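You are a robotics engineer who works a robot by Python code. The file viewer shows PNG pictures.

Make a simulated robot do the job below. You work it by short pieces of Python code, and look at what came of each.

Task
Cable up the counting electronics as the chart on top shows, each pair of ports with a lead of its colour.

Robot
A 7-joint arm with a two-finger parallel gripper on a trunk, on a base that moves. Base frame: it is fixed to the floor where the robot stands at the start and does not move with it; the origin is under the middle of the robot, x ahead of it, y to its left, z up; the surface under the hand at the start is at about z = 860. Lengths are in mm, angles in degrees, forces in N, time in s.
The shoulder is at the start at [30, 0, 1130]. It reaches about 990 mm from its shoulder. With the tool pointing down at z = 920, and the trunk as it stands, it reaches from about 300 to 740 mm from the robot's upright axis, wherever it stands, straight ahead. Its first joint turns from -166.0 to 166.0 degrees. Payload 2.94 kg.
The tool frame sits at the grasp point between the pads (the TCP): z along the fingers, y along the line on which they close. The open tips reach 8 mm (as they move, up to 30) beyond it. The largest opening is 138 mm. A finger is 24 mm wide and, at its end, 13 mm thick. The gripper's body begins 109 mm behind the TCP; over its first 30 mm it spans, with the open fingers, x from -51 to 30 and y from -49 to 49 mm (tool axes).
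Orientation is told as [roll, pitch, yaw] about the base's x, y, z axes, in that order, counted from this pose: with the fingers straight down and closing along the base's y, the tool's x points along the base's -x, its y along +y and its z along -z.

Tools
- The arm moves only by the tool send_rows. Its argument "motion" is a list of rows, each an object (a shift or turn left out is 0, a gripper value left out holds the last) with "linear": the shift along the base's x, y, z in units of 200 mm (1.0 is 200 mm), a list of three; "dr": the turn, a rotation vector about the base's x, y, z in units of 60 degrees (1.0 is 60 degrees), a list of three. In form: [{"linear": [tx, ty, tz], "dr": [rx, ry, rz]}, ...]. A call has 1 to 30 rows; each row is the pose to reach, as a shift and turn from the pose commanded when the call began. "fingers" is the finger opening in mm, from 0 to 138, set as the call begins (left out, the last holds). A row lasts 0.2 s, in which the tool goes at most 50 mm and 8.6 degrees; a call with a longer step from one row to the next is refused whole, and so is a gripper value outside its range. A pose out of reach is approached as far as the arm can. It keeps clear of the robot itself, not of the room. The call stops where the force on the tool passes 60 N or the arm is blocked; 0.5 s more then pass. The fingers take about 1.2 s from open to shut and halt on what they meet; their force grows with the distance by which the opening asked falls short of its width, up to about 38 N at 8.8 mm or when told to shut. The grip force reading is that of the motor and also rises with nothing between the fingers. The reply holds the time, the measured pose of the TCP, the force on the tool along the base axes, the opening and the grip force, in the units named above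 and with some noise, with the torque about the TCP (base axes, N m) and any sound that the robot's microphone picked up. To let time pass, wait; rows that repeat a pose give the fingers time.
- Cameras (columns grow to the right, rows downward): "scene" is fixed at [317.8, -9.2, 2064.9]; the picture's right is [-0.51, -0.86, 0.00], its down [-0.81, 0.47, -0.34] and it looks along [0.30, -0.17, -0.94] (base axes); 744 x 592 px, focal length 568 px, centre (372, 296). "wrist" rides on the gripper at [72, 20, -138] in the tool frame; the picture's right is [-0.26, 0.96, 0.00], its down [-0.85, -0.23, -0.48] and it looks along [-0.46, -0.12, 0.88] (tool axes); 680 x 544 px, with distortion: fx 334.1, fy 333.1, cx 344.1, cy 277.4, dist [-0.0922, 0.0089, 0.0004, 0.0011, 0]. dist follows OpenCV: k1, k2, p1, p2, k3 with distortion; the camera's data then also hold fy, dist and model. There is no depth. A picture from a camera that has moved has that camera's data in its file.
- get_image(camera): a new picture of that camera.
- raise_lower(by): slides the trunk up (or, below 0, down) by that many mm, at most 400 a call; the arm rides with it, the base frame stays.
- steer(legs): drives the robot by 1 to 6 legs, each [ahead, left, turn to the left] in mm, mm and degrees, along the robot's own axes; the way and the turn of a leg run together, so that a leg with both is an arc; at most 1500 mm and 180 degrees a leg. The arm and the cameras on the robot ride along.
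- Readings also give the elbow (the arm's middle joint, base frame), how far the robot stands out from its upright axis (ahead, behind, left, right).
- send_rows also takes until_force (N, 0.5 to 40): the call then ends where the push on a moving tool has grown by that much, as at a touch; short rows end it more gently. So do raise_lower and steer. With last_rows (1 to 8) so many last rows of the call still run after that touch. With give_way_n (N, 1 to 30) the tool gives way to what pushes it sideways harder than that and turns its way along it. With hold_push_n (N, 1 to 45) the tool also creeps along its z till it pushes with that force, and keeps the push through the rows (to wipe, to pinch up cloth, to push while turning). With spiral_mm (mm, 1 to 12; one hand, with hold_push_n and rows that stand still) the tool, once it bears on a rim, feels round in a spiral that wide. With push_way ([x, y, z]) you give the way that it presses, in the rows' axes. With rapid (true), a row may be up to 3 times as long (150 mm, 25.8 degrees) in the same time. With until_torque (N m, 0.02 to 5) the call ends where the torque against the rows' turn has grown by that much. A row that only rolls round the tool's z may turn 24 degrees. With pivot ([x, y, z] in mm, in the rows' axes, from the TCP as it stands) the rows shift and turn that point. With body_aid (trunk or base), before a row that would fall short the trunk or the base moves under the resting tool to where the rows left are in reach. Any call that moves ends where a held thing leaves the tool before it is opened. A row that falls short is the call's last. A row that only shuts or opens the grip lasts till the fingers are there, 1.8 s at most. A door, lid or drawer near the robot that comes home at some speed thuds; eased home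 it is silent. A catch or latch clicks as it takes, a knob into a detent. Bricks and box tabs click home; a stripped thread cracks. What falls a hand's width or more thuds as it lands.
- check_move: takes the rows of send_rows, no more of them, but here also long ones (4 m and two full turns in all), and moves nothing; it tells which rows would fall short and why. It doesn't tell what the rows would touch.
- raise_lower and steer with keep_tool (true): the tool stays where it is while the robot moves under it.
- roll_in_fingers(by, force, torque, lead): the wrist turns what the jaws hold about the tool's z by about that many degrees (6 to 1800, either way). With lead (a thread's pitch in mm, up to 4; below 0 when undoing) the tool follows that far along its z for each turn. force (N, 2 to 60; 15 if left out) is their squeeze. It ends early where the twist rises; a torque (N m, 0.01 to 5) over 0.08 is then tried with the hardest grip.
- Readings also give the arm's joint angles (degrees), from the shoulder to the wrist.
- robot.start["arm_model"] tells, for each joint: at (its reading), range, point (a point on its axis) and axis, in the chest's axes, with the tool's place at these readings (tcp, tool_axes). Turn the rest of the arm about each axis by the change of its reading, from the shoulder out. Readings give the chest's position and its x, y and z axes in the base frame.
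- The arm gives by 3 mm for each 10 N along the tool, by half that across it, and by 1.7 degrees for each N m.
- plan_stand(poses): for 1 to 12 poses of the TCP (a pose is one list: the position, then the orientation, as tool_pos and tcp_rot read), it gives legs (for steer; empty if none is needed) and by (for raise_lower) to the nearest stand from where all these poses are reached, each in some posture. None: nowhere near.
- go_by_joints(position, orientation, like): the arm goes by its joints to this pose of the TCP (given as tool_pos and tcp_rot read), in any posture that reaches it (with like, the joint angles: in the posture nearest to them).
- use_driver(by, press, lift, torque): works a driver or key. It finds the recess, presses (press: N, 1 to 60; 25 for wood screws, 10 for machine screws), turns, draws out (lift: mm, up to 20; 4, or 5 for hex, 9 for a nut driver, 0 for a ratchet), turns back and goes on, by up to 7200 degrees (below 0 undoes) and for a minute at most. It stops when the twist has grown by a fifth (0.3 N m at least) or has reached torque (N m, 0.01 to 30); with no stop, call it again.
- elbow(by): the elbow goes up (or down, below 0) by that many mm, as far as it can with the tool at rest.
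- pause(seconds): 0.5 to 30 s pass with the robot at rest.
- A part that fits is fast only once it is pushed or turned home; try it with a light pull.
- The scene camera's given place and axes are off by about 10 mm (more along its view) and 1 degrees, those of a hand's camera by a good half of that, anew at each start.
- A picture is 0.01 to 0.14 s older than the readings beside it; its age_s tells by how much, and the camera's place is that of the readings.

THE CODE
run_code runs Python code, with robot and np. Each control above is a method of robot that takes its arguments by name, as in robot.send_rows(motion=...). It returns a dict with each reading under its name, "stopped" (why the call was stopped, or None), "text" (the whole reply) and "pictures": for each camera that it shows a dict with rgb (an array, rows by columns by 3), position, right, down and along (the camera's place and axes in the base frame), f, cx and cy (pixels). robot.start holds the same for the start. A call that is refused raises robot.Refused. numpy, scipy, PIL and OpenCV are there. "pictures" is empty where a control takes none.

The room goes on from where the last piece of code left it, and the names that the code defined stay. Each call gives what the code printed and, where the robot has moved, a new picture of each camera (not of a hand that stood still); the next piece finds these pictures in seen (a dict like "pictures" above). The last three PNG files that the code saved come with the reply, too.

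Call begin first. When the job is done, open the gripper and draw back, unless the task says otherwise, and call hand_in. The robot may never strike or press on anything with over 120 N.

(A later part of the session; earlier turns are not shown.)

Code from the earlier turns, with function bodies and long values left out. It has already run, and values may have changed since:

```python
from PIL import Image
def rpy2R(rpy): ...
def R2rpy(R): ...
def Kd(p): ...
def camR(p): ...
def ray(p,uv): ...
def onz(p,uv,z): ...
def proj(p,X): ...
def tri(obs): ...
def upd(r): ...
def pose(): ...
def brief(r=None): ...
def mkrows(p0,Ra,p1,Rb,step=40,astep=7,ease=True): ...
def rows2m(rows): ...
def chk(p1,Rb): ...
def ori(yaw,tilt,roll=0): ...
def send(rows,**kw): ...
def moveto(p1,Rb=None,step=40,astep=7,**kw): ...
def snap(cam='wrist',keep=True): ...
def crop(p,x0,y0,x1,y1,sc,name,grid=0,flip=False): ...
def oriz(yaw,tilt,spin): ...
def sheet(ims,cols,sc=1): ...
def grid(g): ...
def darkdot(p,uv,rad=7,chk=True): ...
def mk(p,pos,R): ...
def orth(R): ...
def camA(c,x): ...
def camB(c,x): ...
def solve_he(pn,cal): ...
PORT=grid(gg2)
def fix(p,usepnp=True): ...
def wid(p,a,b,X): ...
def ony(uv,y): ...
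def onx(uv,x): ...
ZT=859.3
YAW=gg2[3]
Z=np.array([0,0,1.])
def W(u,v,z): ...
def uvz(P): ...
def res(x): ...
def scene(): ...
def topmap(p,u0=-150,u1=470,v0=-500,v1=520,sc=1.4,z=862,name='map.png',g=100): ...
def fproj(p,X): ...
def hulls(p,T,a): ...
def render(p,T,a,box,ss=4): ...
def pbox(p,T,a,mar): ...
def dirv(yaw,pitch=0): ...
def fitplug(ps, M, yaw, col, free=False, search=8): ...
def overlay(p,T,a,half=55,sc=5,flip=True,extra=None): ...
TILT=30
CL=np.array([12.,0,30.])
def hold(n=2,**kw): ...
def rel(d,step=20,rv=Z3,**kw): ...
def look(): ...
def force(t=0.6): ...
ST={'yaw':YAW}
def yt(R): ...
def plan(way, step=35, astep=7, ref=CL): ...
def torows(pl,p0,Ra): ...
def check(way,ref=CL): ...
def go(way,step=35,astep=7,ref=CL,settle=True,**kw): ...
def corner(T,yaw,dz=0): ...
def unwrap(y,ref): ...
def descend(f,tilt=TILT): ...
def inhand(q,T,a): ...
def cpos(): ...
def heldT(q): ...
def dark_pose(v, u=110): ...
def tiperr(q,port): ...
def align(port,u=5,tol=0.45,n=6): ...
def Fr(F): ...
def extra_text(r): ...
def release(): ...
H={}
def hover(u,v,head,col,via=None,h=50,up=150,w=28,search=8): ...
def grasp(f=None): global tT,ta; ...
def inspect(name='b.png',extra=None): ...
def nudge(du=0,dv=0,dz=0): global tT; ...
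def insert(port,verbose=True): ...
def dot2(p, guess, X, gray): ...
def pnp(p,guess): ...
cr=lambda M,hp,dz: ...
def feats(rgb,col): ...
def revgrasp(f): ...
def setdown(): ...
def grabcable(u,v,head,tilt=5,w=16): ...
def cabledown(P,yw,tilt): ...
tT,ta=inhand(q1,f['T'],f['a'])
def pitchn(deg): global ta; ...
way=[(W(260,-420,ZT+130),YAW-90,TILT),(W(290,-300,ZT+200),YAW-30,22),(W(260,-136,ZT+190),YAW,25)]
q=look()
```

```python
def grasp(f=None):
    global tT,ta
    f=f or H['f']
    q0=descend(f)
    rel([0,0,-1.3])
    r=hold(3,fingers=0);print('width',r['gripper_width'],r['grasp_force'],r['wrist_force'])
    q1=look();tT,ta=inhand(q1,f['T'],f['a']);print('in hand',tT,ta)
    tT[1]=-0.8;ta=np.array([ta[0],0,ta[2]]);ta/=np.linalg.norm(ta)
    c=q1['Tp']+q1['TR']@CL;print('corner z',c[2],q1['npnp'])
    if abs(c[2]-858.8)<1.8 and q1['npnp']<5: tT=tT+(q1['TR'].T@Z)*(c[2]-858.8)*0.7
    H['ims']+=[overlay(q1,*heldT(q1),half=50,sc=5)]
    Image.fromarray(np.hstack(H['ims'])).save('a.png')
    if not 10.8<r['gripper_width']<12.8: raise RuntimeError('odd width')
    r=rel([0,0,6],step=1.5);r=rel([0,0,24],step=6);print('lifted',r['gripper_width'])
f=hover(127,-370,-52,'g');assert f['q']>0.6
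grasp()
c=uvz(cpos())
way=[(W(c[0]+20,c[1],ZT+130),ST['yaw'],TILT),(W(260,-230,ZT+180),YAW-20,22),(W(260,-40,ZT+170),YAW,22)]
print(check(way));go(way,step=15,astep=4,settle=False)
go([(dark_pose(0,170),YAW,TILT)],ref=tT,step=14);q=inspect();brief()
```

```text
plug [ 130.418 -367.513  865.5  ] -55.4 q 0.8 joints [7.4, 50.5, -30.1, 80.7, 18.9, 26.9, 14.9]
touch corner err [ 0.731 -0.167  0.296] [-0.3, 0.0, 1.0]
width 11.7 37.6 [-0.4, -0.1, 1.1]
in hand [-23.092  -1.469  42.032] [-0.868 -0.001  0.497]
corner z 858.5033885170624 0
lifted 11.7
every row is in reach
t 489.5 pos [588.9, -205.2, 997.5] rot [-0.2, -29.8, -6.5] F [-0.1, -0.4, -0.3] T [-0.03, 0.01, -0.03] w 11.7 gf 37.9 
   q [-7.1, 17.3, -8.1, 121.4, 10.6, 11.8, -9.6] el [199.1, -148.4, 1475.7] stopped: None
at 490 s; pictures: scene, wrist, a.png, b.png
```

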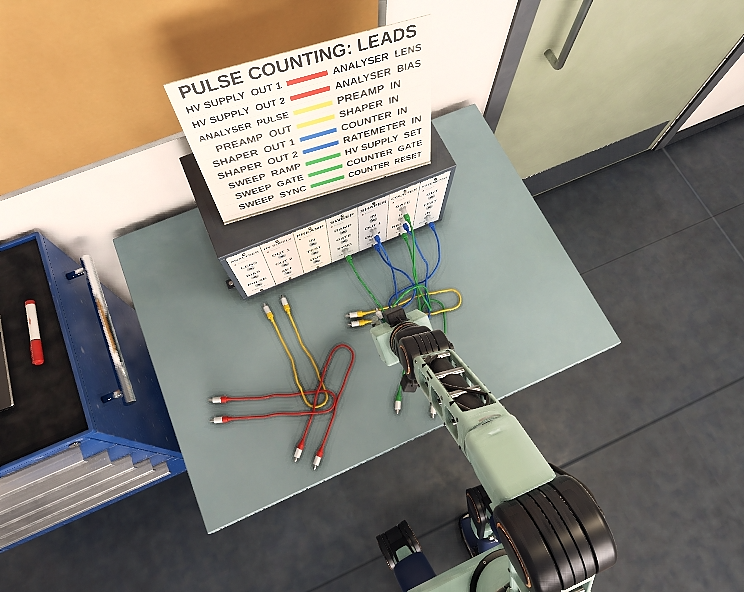

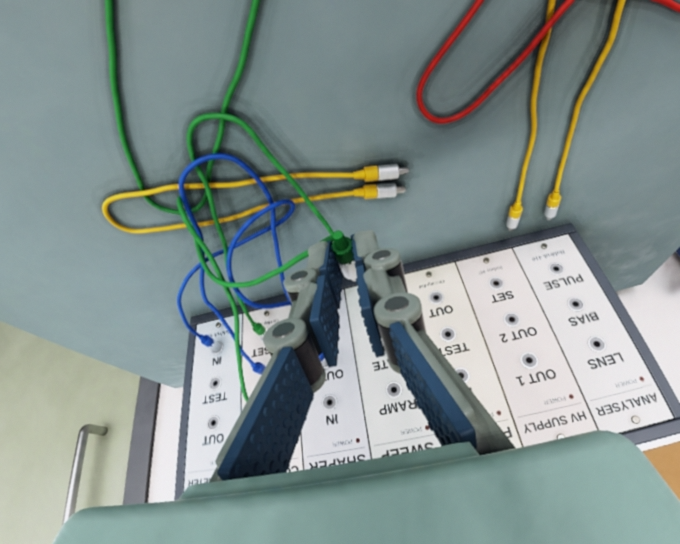

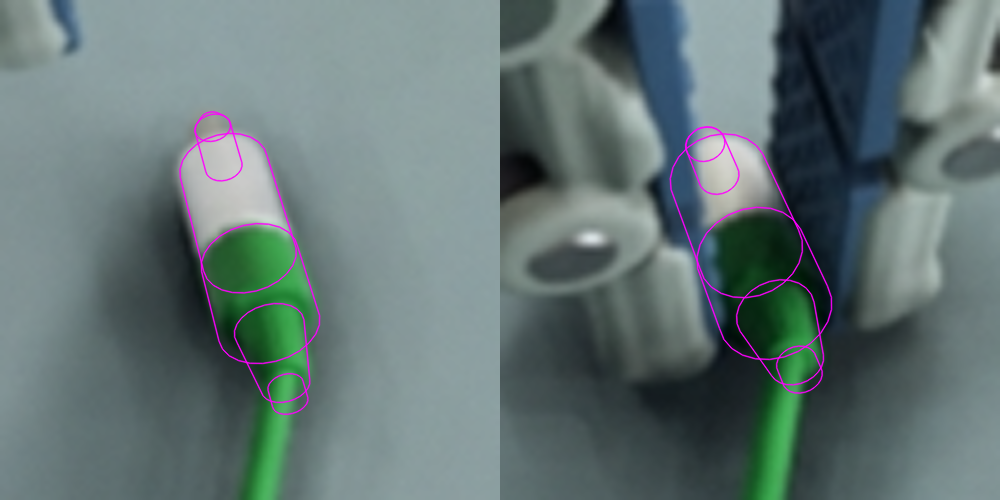

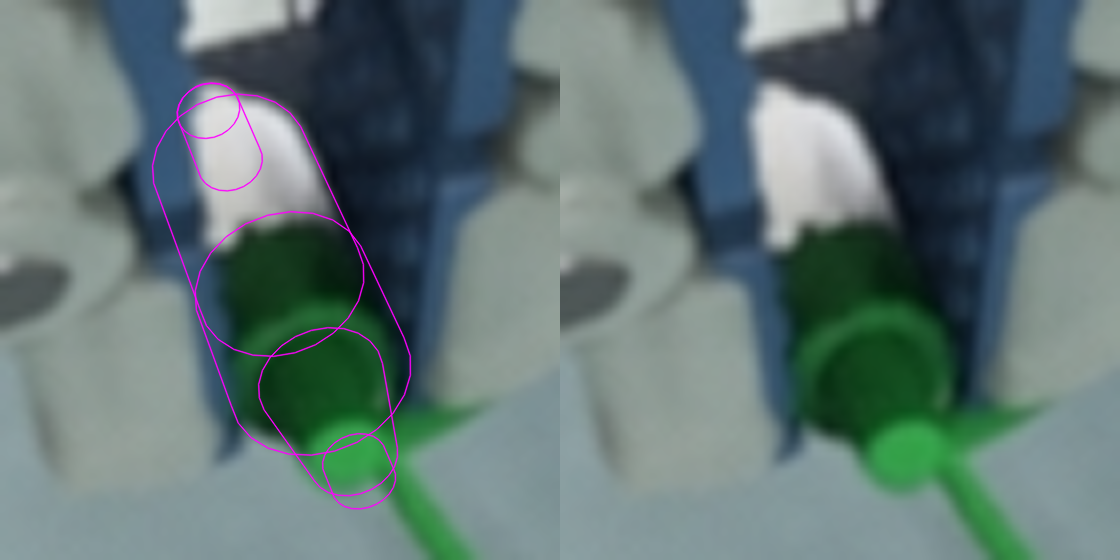

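```python
q=insert(PORT[3][1])
go([(W(130,0,ZT+230),YAW,TILT),(W(250,40,ZT+200),YAW,10)]);upd(robot.pause(seconds=1));brief()
q=look();topmap(q,u0=-50,u1=430,v0=-250,v1=430,sc=2,name='b.png',g=50);
```

```text
align [ 9.365  0.009 -1.236] [-0.168  0.362] 8
  align [ 4.337 -0.425 -0.426] [-0.165  0.367] 8
  align [ 4.245 -0.297  0.584] [-0.188  0.304] 9
  align [ 4.26  -0.295  0.517] [-0.19   0.296] 9
  align [ 4.357 -0.397 -0.563] [-0.162  0.377] 8
  align [3.961 0.636 0.345] [-0.164  0.343] 9
   [ 2.4 -0.1  0.3] [-0.2  0.3] [0.5 0.6 0.1] 11.7 []
   [-0.3 -0.3  0.8] [-0.2  0.4] [-0.6 -0.6  0. ] 11.7 []
   [-1.6 -0.3  0.7] [-0.2  0.4] [ 2.4 -0.5  1.6] 11.7 []
   [-3.1 -0.2  0.3] [-0.1  0.1] [5.  0.2 1.6] 11.7 []
   [-4.5 -0.2  0.3] [ 0.3 -0.2] [6.4 0.3 0.8] 11.7 []
   [-5.3 -0.  -0.6] [ 0.3 -0.5] [10.1 -0.2  2.7] 11.7 []
   [-8.4 -0.1 -0.6] [ 0.2 -0.5] [ 8.6 -0.3 -0.1] 11.7 ['heard: snap']
   [-9.8 -0.1 -0.6] [ 0.3 -0.6] [ 9.5 -0.6  1.6] 11.7 []
   [-9.8 -0.1 -0.5] [0.2 0.1] [-2.5 -0.6  0.3] 11.7 []
   [-9.7 -0.1 -0.5] [0.2 0.3] [-4.8  1.   0.2] 11.7 []
pull test True depth -9.8 -9.7
t 511.3 pos [560.7, -164.5, 1089.7] rot [-0.2, -9.9, -6.7] F [0.7, 0.1, 0.3] T [-0.03, 0.01, 0.0] w 25.7 gf 0.1 
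   q [-15.4, 14.9, -12.7, 101.1, 2.9, 54.5, 2.2] el [184.7, -129.9, 1476.1] stopped: None
at 511 s; pictures: scene, wrist, a.png, b.png
```

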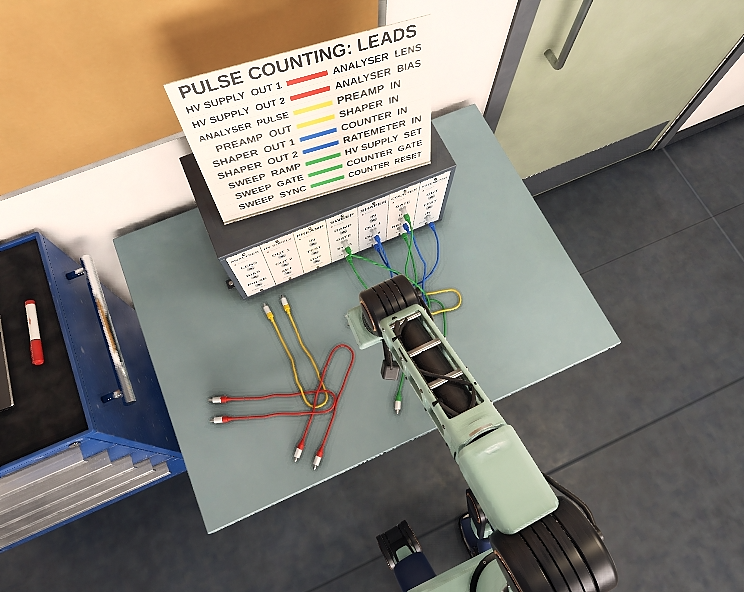

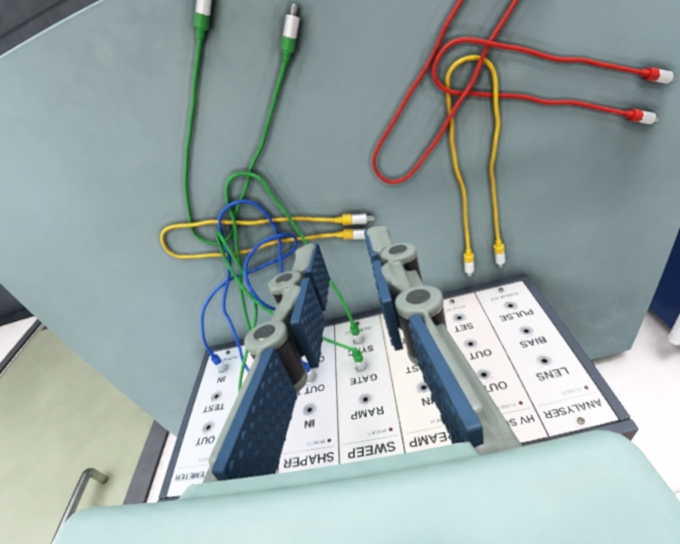

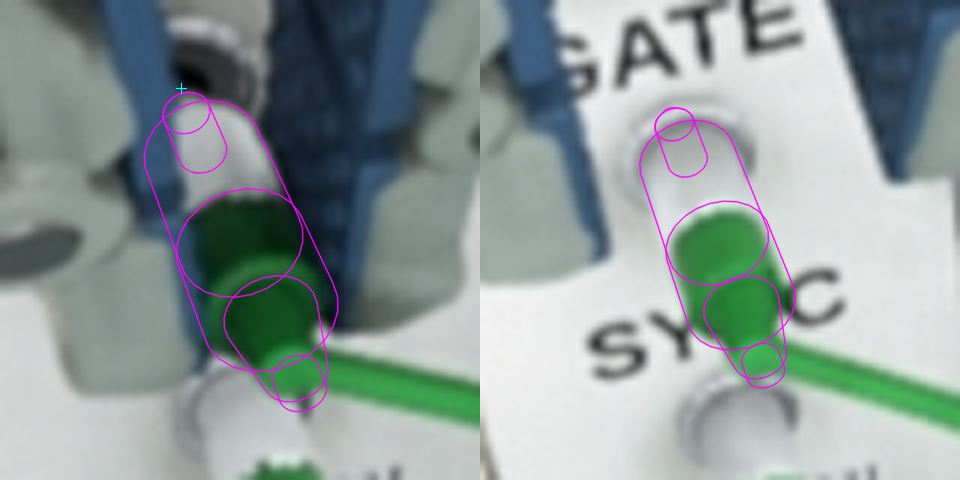

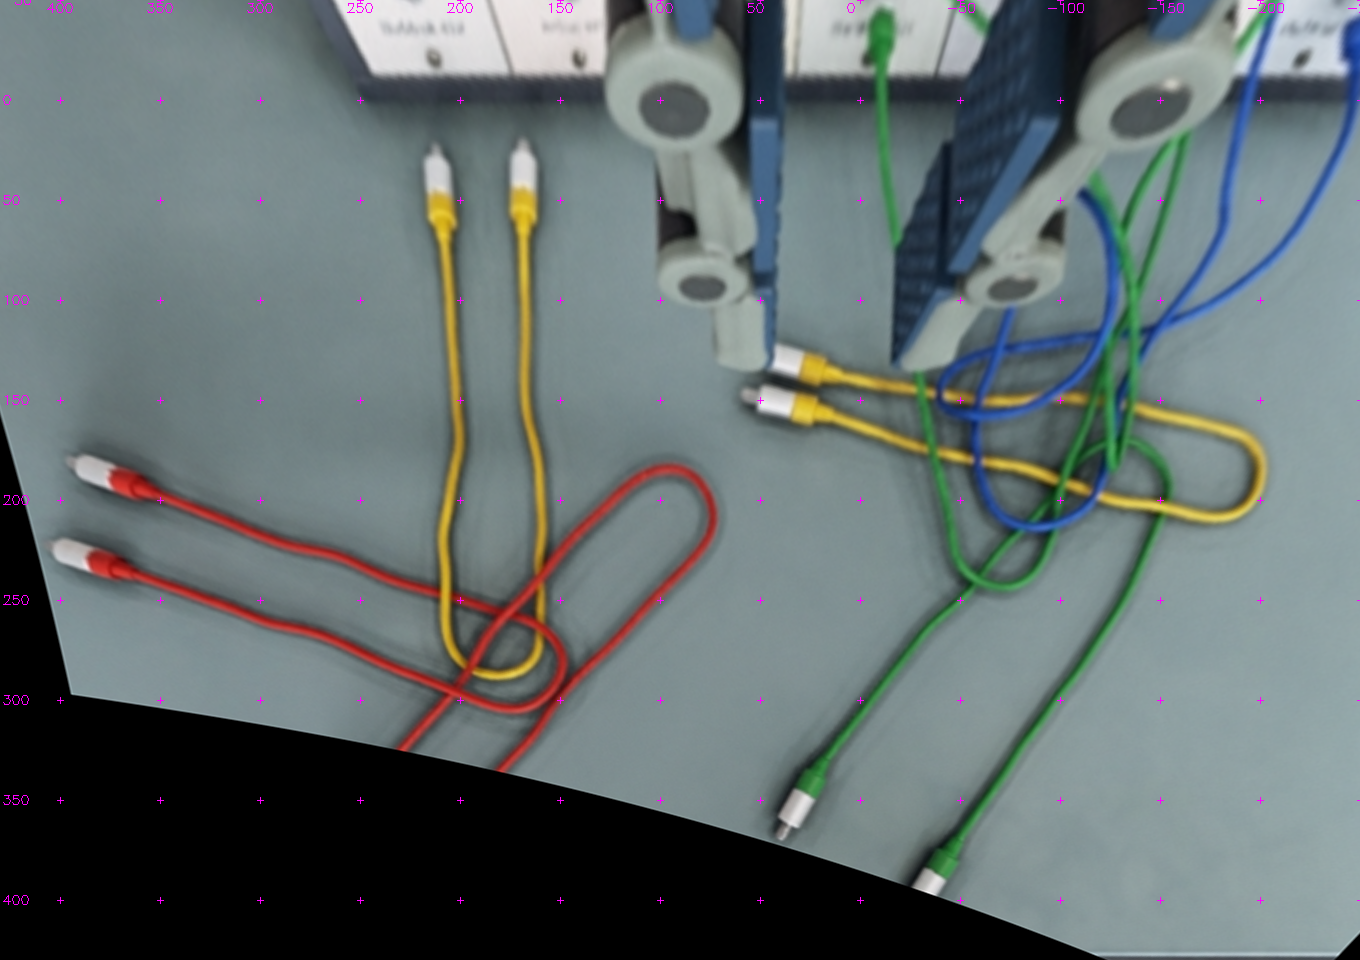

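```python
G_=grabcable(164,-6,-107,tilt=12,w=11)
q=look();topmap(q,u0=100,u1=330,v0=-60,v1=260,sc=4,name='b.png',g=20,z=862);
```

```text
at 515 s; pictures: scene, wrist, a.png, b.png
```

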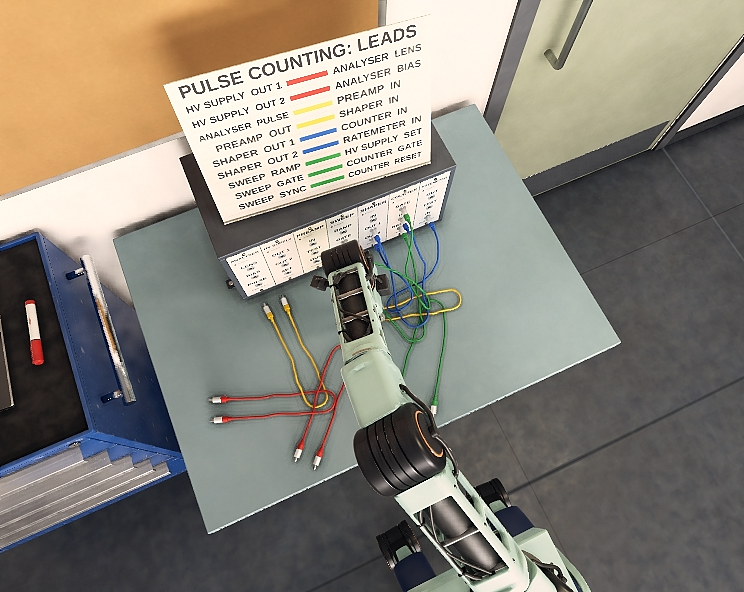

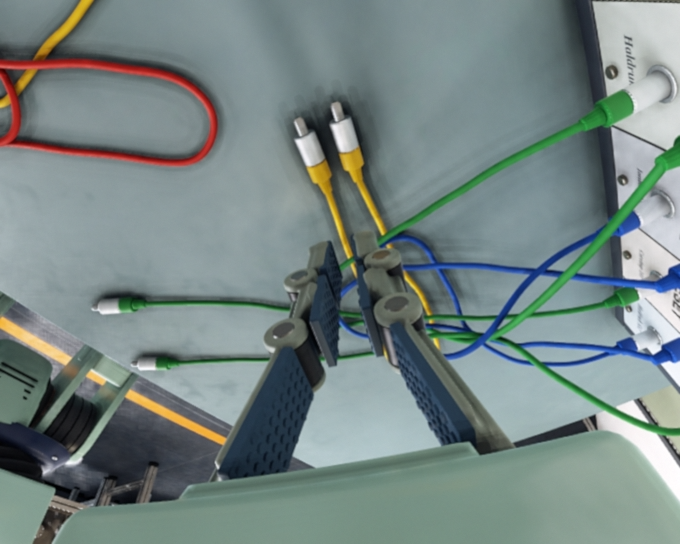

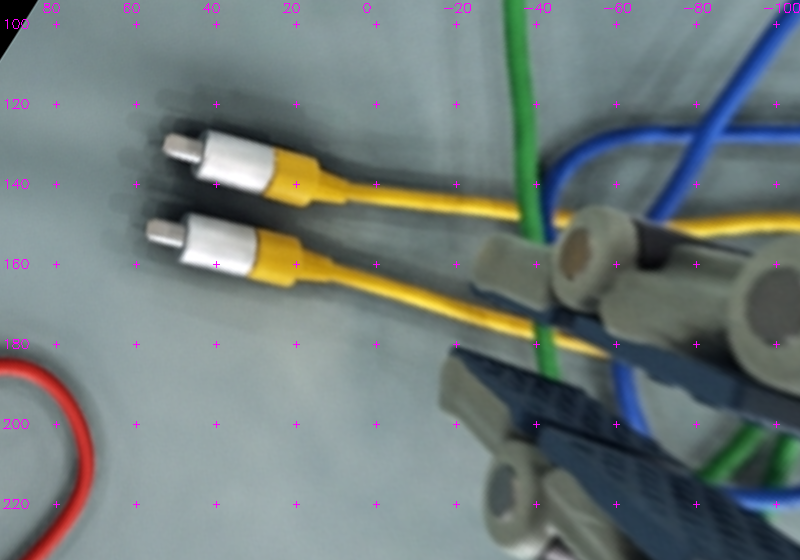

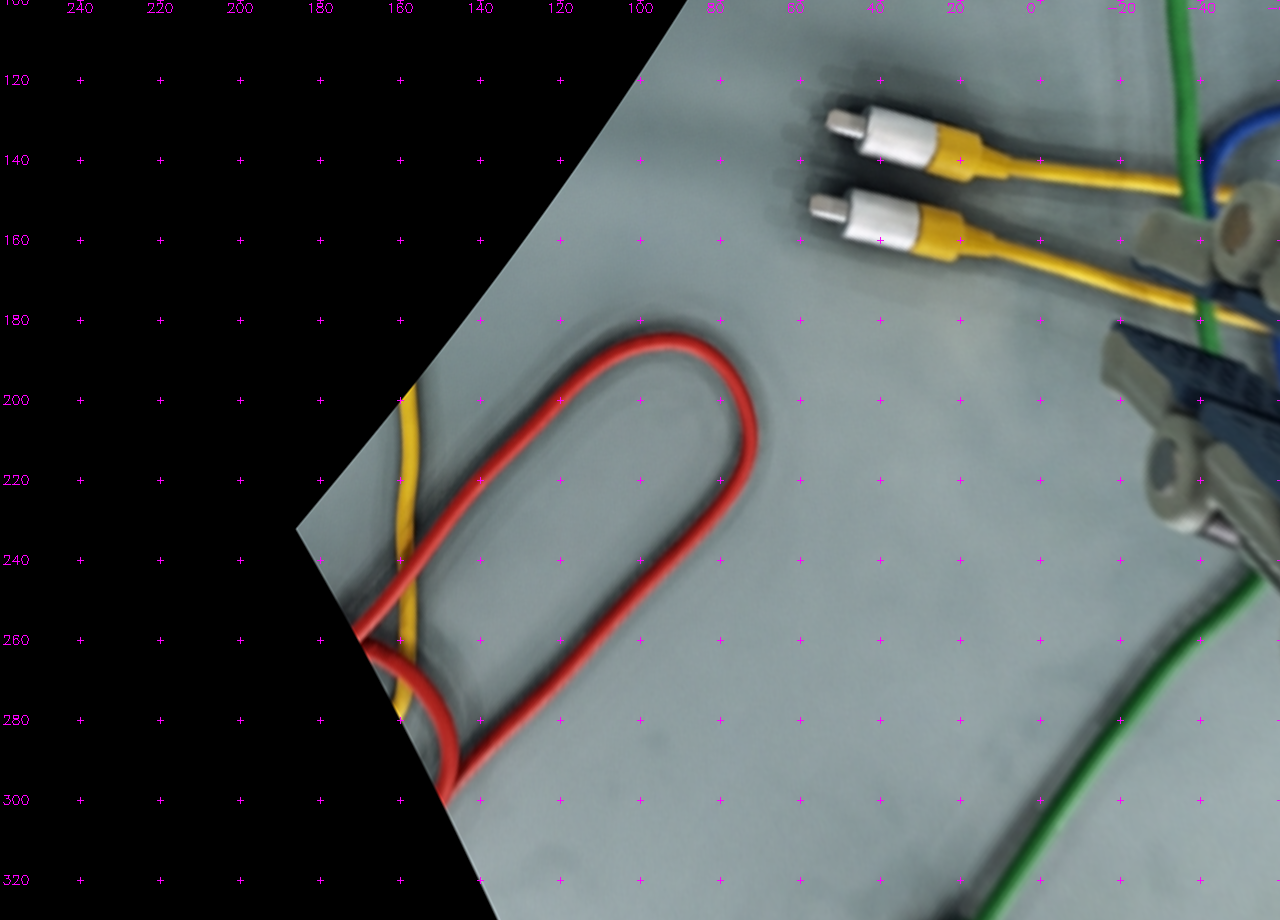

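```python
P,yw,tl=G_;P=W(167,-6,ZT)-dirv(yw)*8
cabledown(P,yw,tl)
c=uvz(cpos())
go([(W(c[0]+5,c[1],ZT+4),yw,tl),(W(c[0]+62,c[1]-8,ZT+4),yw+12,tl)],step=6);brief()
rel([0,0,-2]);hold(3,fingers=14);rel([0,0,50],step=12)
go([(W(220,20,ZT+130),YAW-30,10),(W(200,20,ZT+130),YAW+30,12)]);upd(robot.pause(seconds=1))
q=look();topmap(q,u0=30,u1=400,v0=-250,v1=260,sc=2.5,name='b.png',g=50);
```

```text
down [165.449   2.138 857.923] True
width 3.6 10.6 [0.6, 0.4, 0.6]
t 528.8 pos [568.8, -216.4, 895.0] rot [0.2, -11.7, -101.7] F [-0.9, -0.5, -0.6] T [0.01, -0.01, 0.03] w 3.6 gf 9.5 
   q [-26.6, 43.5, -30.5, 97.5, 12.4, 45.4, 89.7] el [319.5, -67.7, 1379.0] stopped: None
at 537 s; pictures: scene, wrist, b.png
```

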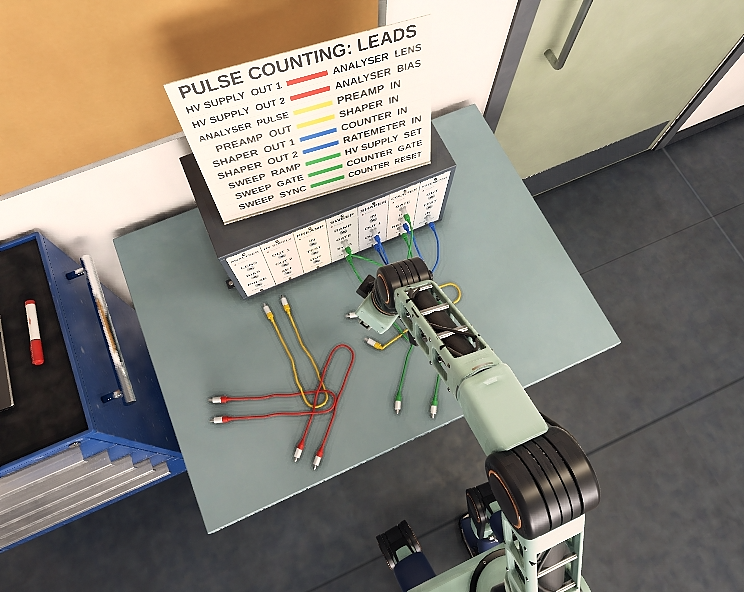

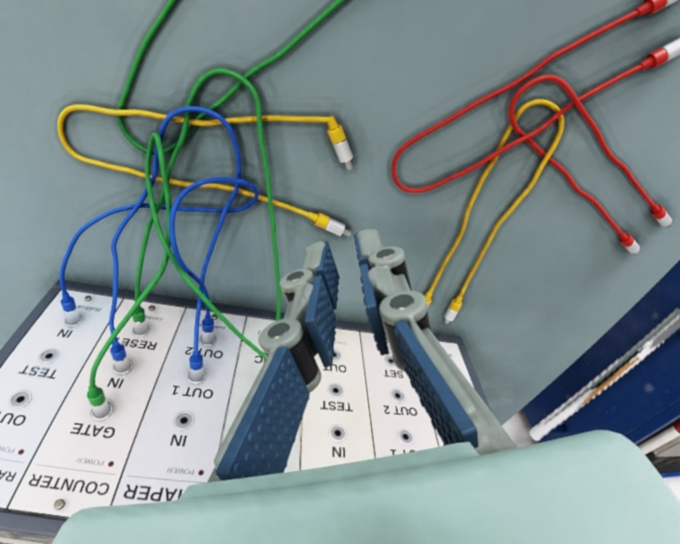

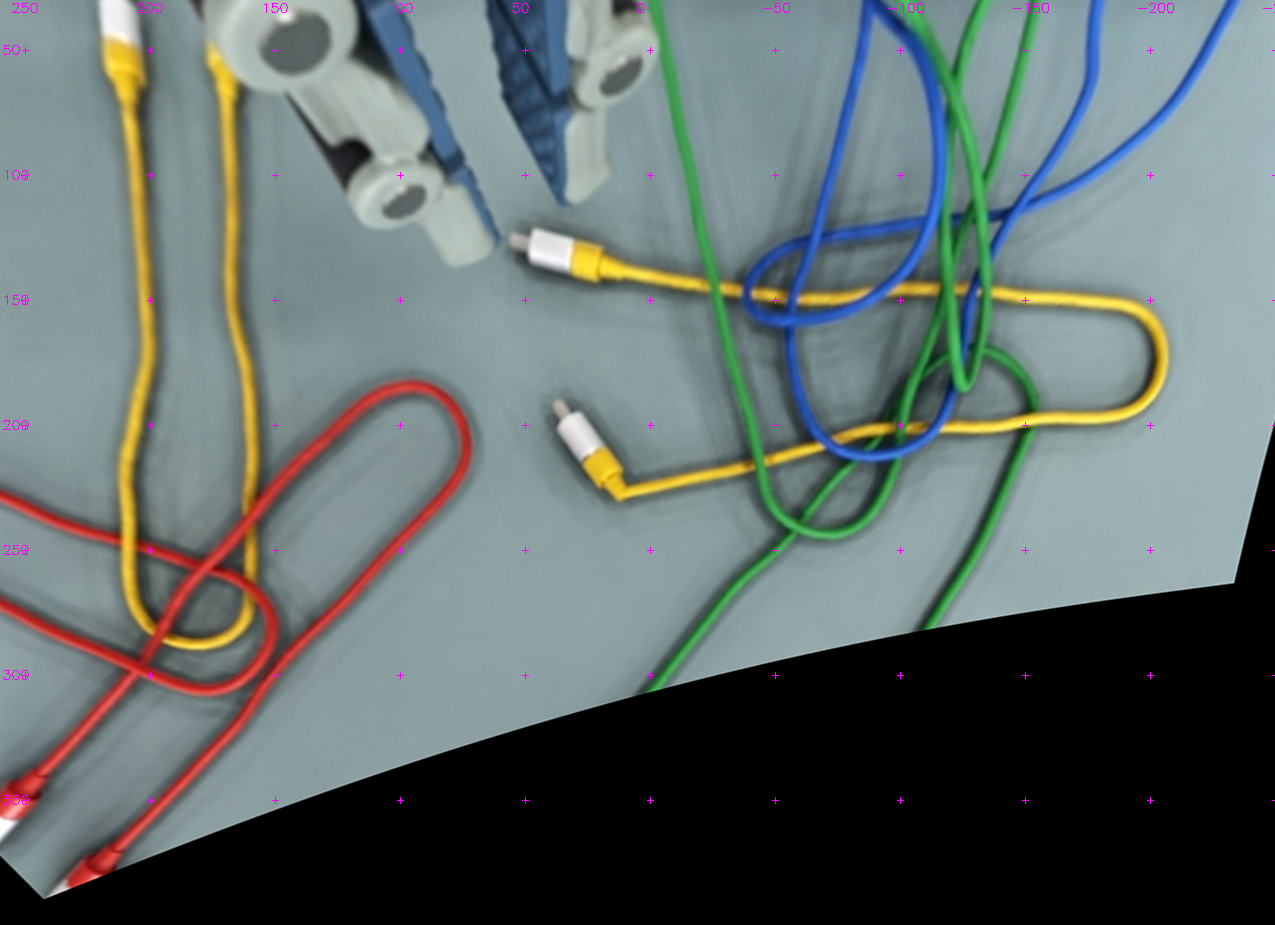

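```python
f=hover(133,31,79,'y',up=110);assert f['q']>0.6
grasp()
way=[(W(135,110,ZT+45),YAW+70,TILT),(W(150,110,ZT+70),YAW+20,TILT),(W(140,68,ZT+70),YAW,TILT)]
print(check(way));go(way,step=12,astep=4,settle=False)
go([(dark_pose(68,100),YAW,TILT)],ref=tT,step=14);q=inspect();brief();topmap(scene());
```

```text
plug [135.172  29.348 865.5  ] 74.5 q 0.9 joints [25.5, 50.2, 23.0, 77.7, 15.1, 55.3, -98.1]
touch corner err [ 1.132  1.445 -0.173] [-0.3, -1.1, 1.5]
width 11.9 37.3 [0.4, -0.6, 1.1]
in hand [-19.532   0.439  41.144] [-0.865 -0.002  0.502]
corner z 859.3273680680143 0
lifted 11.9
every row is in reach
t 554.5 pos [667.2, -147.0, 953.3] rot [-0.2, -29.8, -6.7] F [0.3, -0.4, -0.9] T [0.02, 0.01, 0.04] w 11.9 gf 37.9 
   q [-25.0, 32.8, -21.3, 107.2, 27.1, 13.7, -14.5] el [275.0, -84.5, 1423.5] stopped: None
at 555 s; pictures: scene, wrist, a.png, b.png, map.png
```

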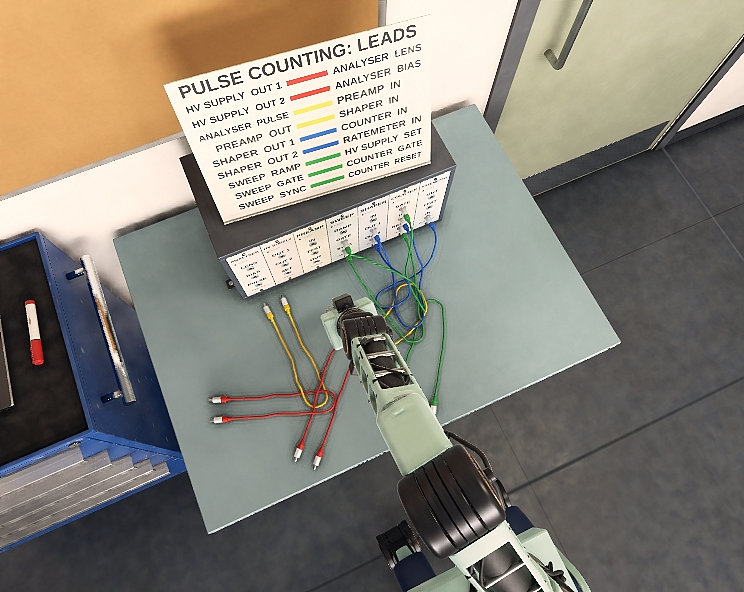

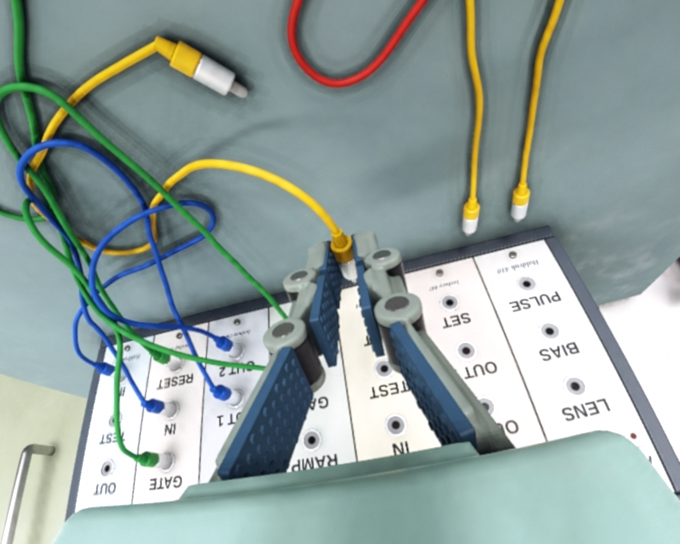

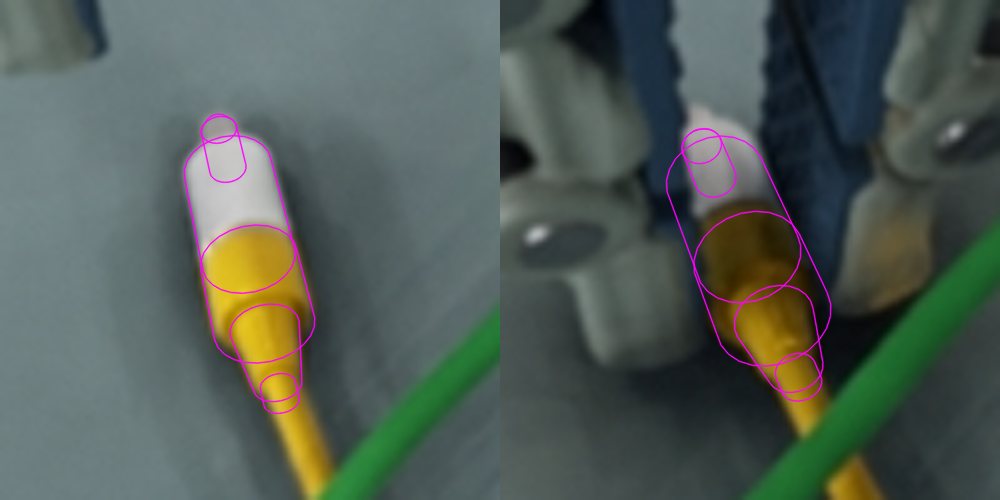

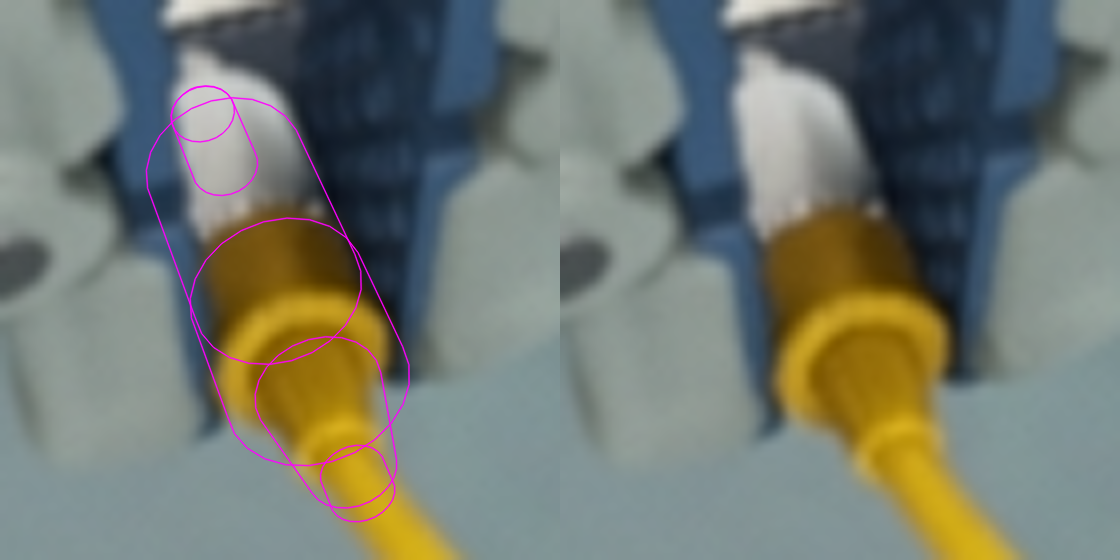

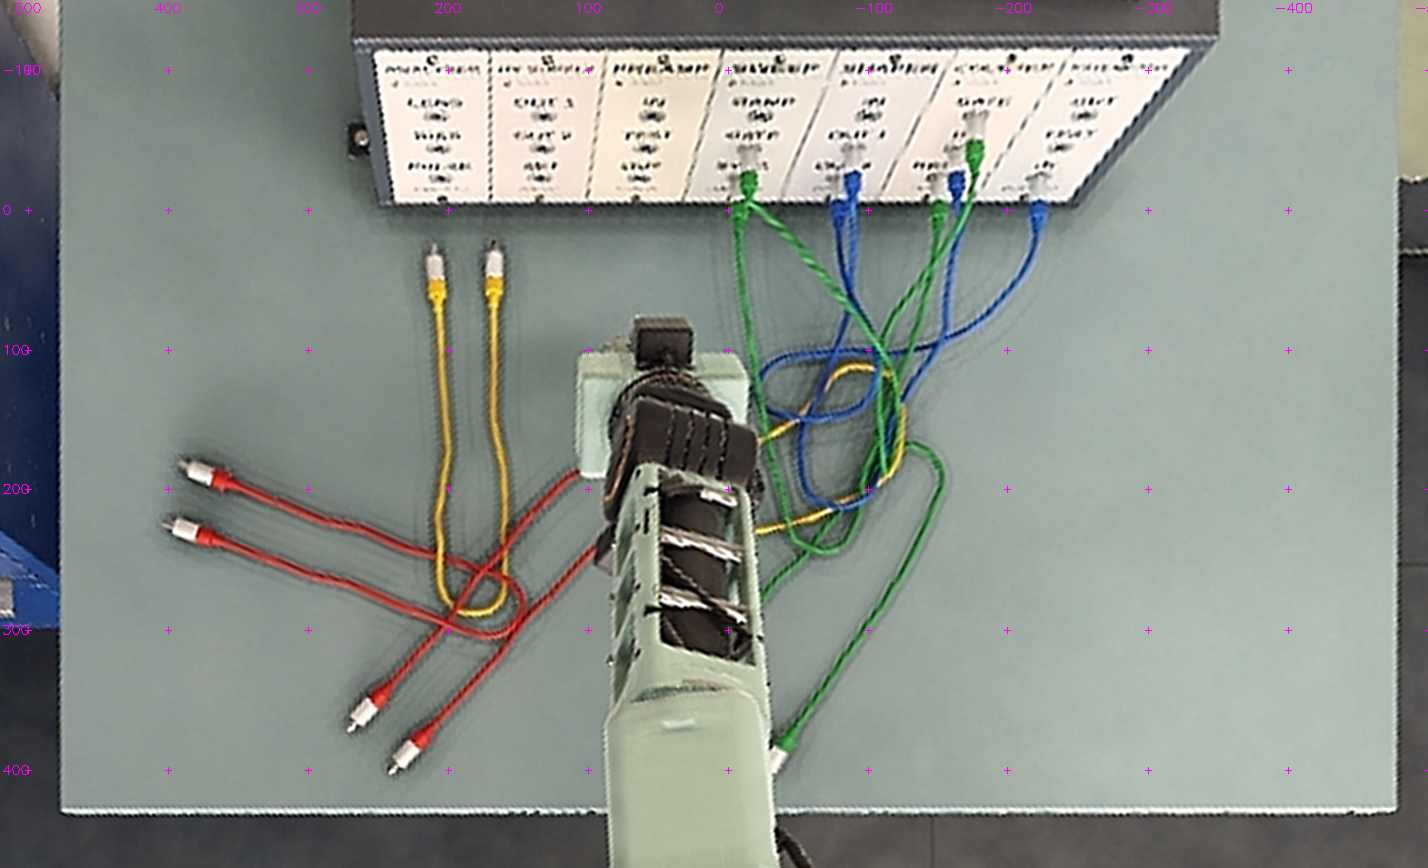

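```python
nudge(du=1.7,dz=1.5);pitchn(1)
q=inspect('c.png')
q=insert(PORT[2][2])
go([(W(130,68,ZT+200),YAW,TILT),(W(250,40,ZT+170),YAW+10,10)]);upd(robot.pause(seconds=1));brief()
q=look();topmap(q,u0=-50,u1=430,v0=-250,v1=430,sc=2,name='b.png',g=50);
```

```text
align [7.724 2.238 0.227] [0.214 1.034] 9
  align [4.448 0.065 0.118] [ 0.201 -0.081] 9
   [ 2.1 -1.1 -0.1] [ 0.2 -0.1] [ 0.2  0.7 -1.3] 11.9 []
   [-0.5 -0.9  0.2] [ 0.3 -0. ] [-0.1  0.2  0.1] 11.9 []
   [-1.9 -0.8  0.2] [ 0.3 -0.2] [ 2.5 -0.6 -0.5] 11.9 []
   [-3.5 -0.7  0.2] [ 0.3 -0.3] [ 4.8 -0.6  0.4] 11.9 []
   [-4.5 -0.7  0.2] [ 0.3 -0.5] [ 7.4 -0.1  0.5] 11.9 []
   [-5.7 -0.6 -0.2] [ 0.3 -0.6] [10.5 -0.8  1.9] 11.9 []
   [-9.7 -0.6 -0.2] [ 0.3 -0.6] [8.5 0.5 0.6] 11.9 ['heard: snap']
   [-9.7 -0.6 -0.2] [ 0.3 -0.8] [10.   0.4  0.8] 11.9 []
   [-9.7 -0.6 -0.1] [0.3 0.1] [-2.   0.3 -0.3] 11.9 []
   [-9.6 -0.6 -0.1] [0.2 0.1] [-3.8  0.1 -2.2] 11.9 []
pull test True depth -9.7 -9.6
t 573.1 pos [561.4, -163.0, 1062.4] rot [0.2, -10.0, 3.4] F [0.1, 0.2, -0.7] T [0.02, -0.04, -0.02] w 25.7 gf 0.0 
   q [-30.4, 18.7, -32.3, 103.3, 14.9, 51.8, -17.8] el [198.5, -104.1, 1469.4] stopped: None
at 573 s; pictures: scene, wrist, c.png, a.png, b.png
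```

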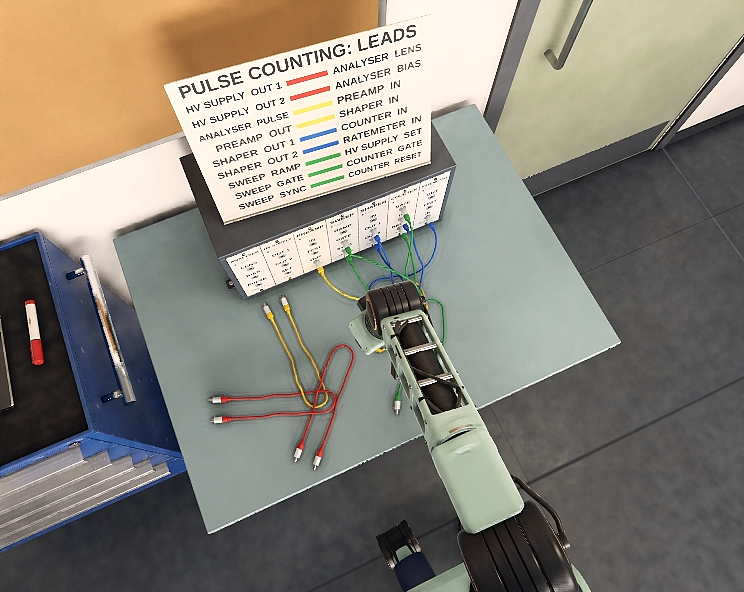

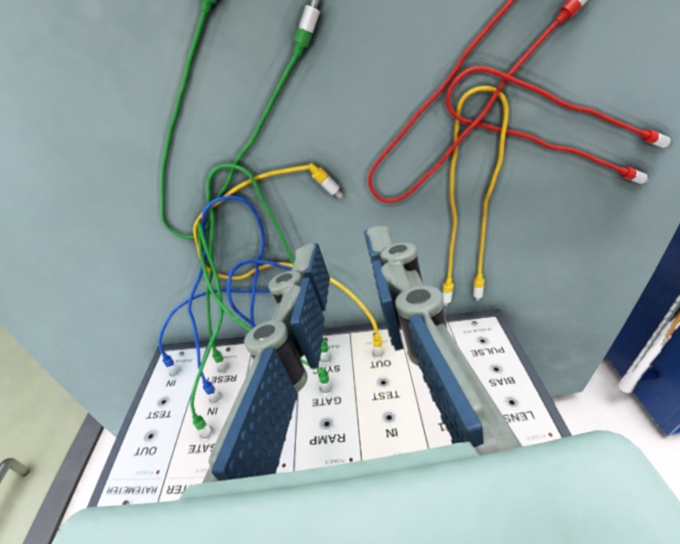

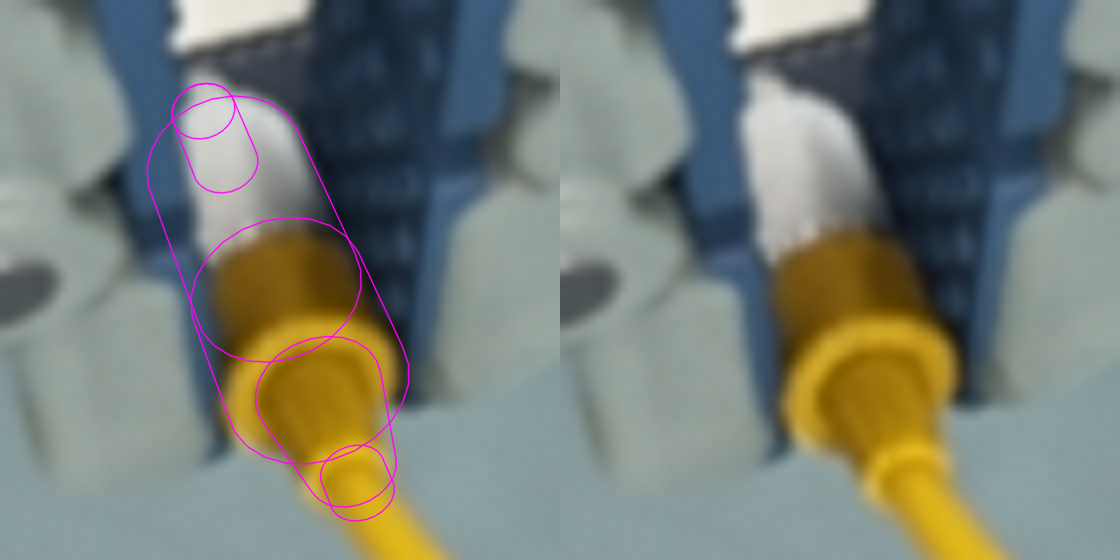

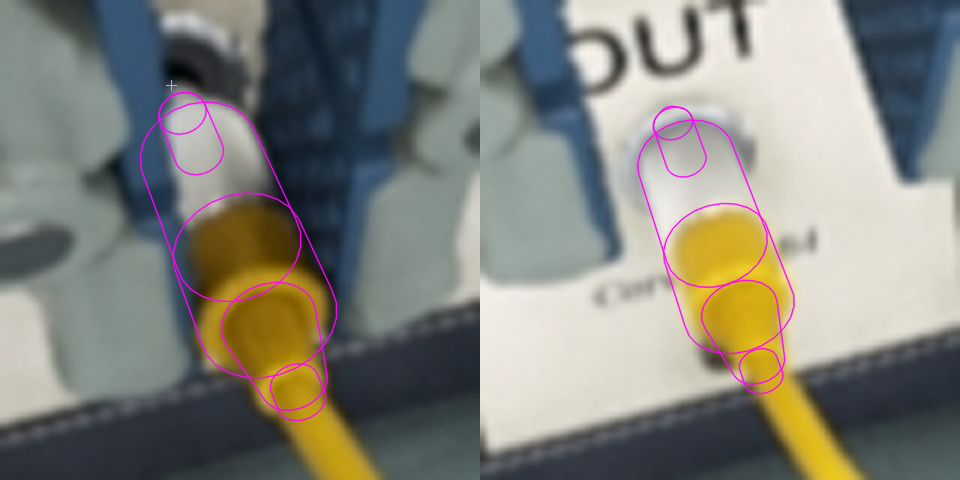

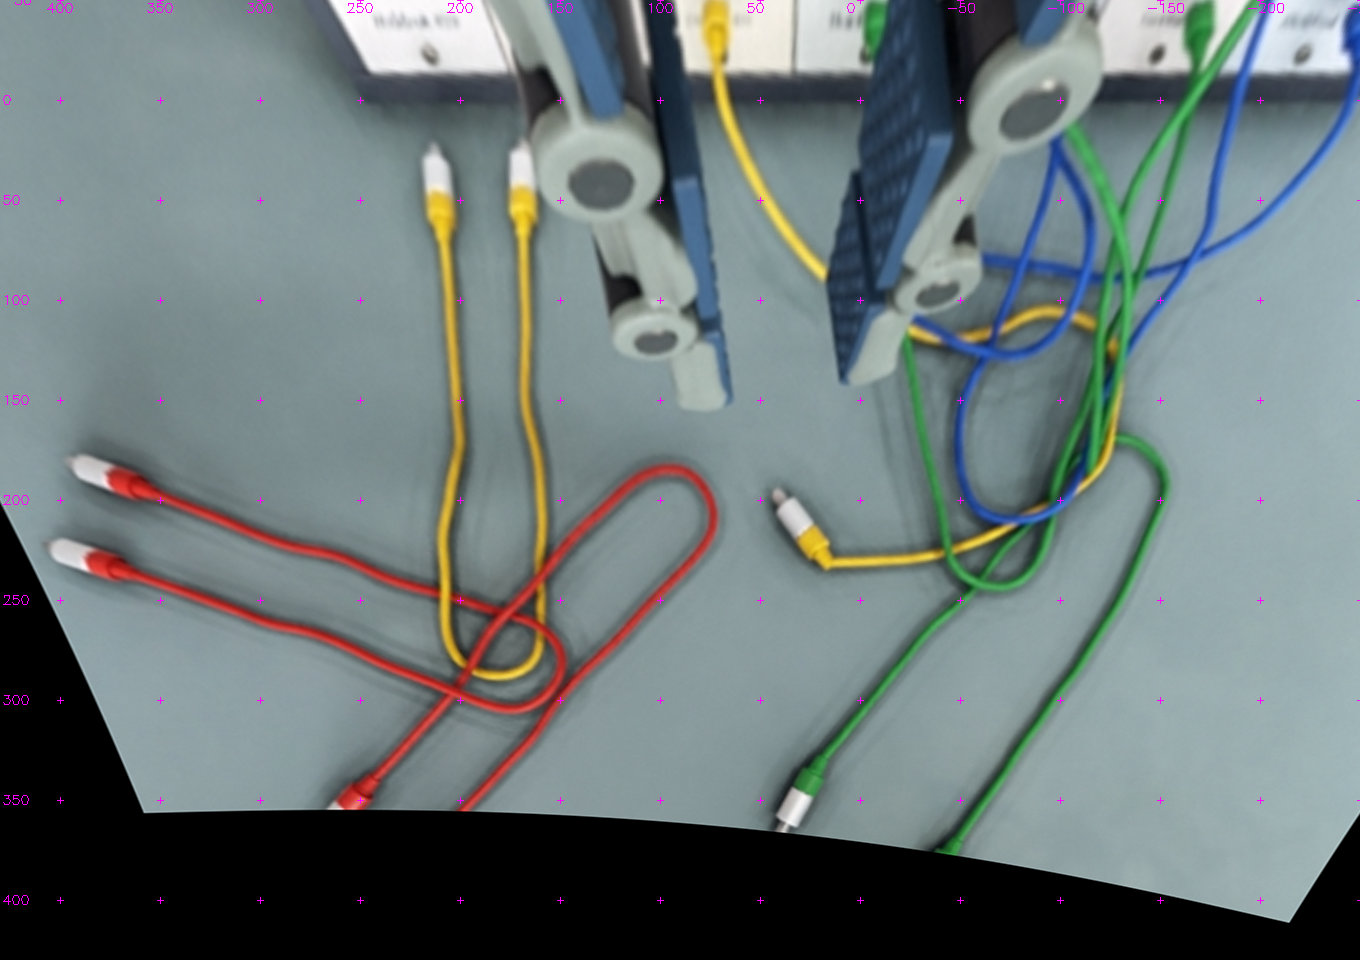

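```python
f=hover(215,27,35,'y',up=110);assert f['q']>0.6
grasp()
try:
    go([(W(250,90,ZT+45),YAW+70,22),(W(320,230,ZT+70),YAW+90,22)],step=10,astep=4,until_force=4)
except RuntimeError as e: print(str(e)[-300:])
brief();topmap(scene());
```

```text
plug [218.219  27.003 865.5  ] 37.0 q 0.83 joints [4.7, 25.7, -4.4, 120.8, 65.7, 24.0, -102.2]
touch corner err [-0.235  0.521  0.711] [0.4, -0.9, 0.1]
width 11.6 38.5 [0.1, -0.2, 2.1]
in hand [-19.943  -0.892  40.688] [-0.865  0.005  0.502]
corner z 858.7273285369953 0
lifted 11.9
t 593.3 pos [504.7, 32.4, 962.8] rot [-0.4, -21.7, 83.9] F [0.7, -0.2, 0.3] T [-0.01, 0.02, 0.0] w 11.7 gf 38.1 
   q [-17.5, 24.3, -1.3, 113.5, 33.8, 40.7, -99.6] el [236.6, -108.3, 1450.5] stopped: None
at 593 s; pictures: scene, wrist, a.png, map.png
```

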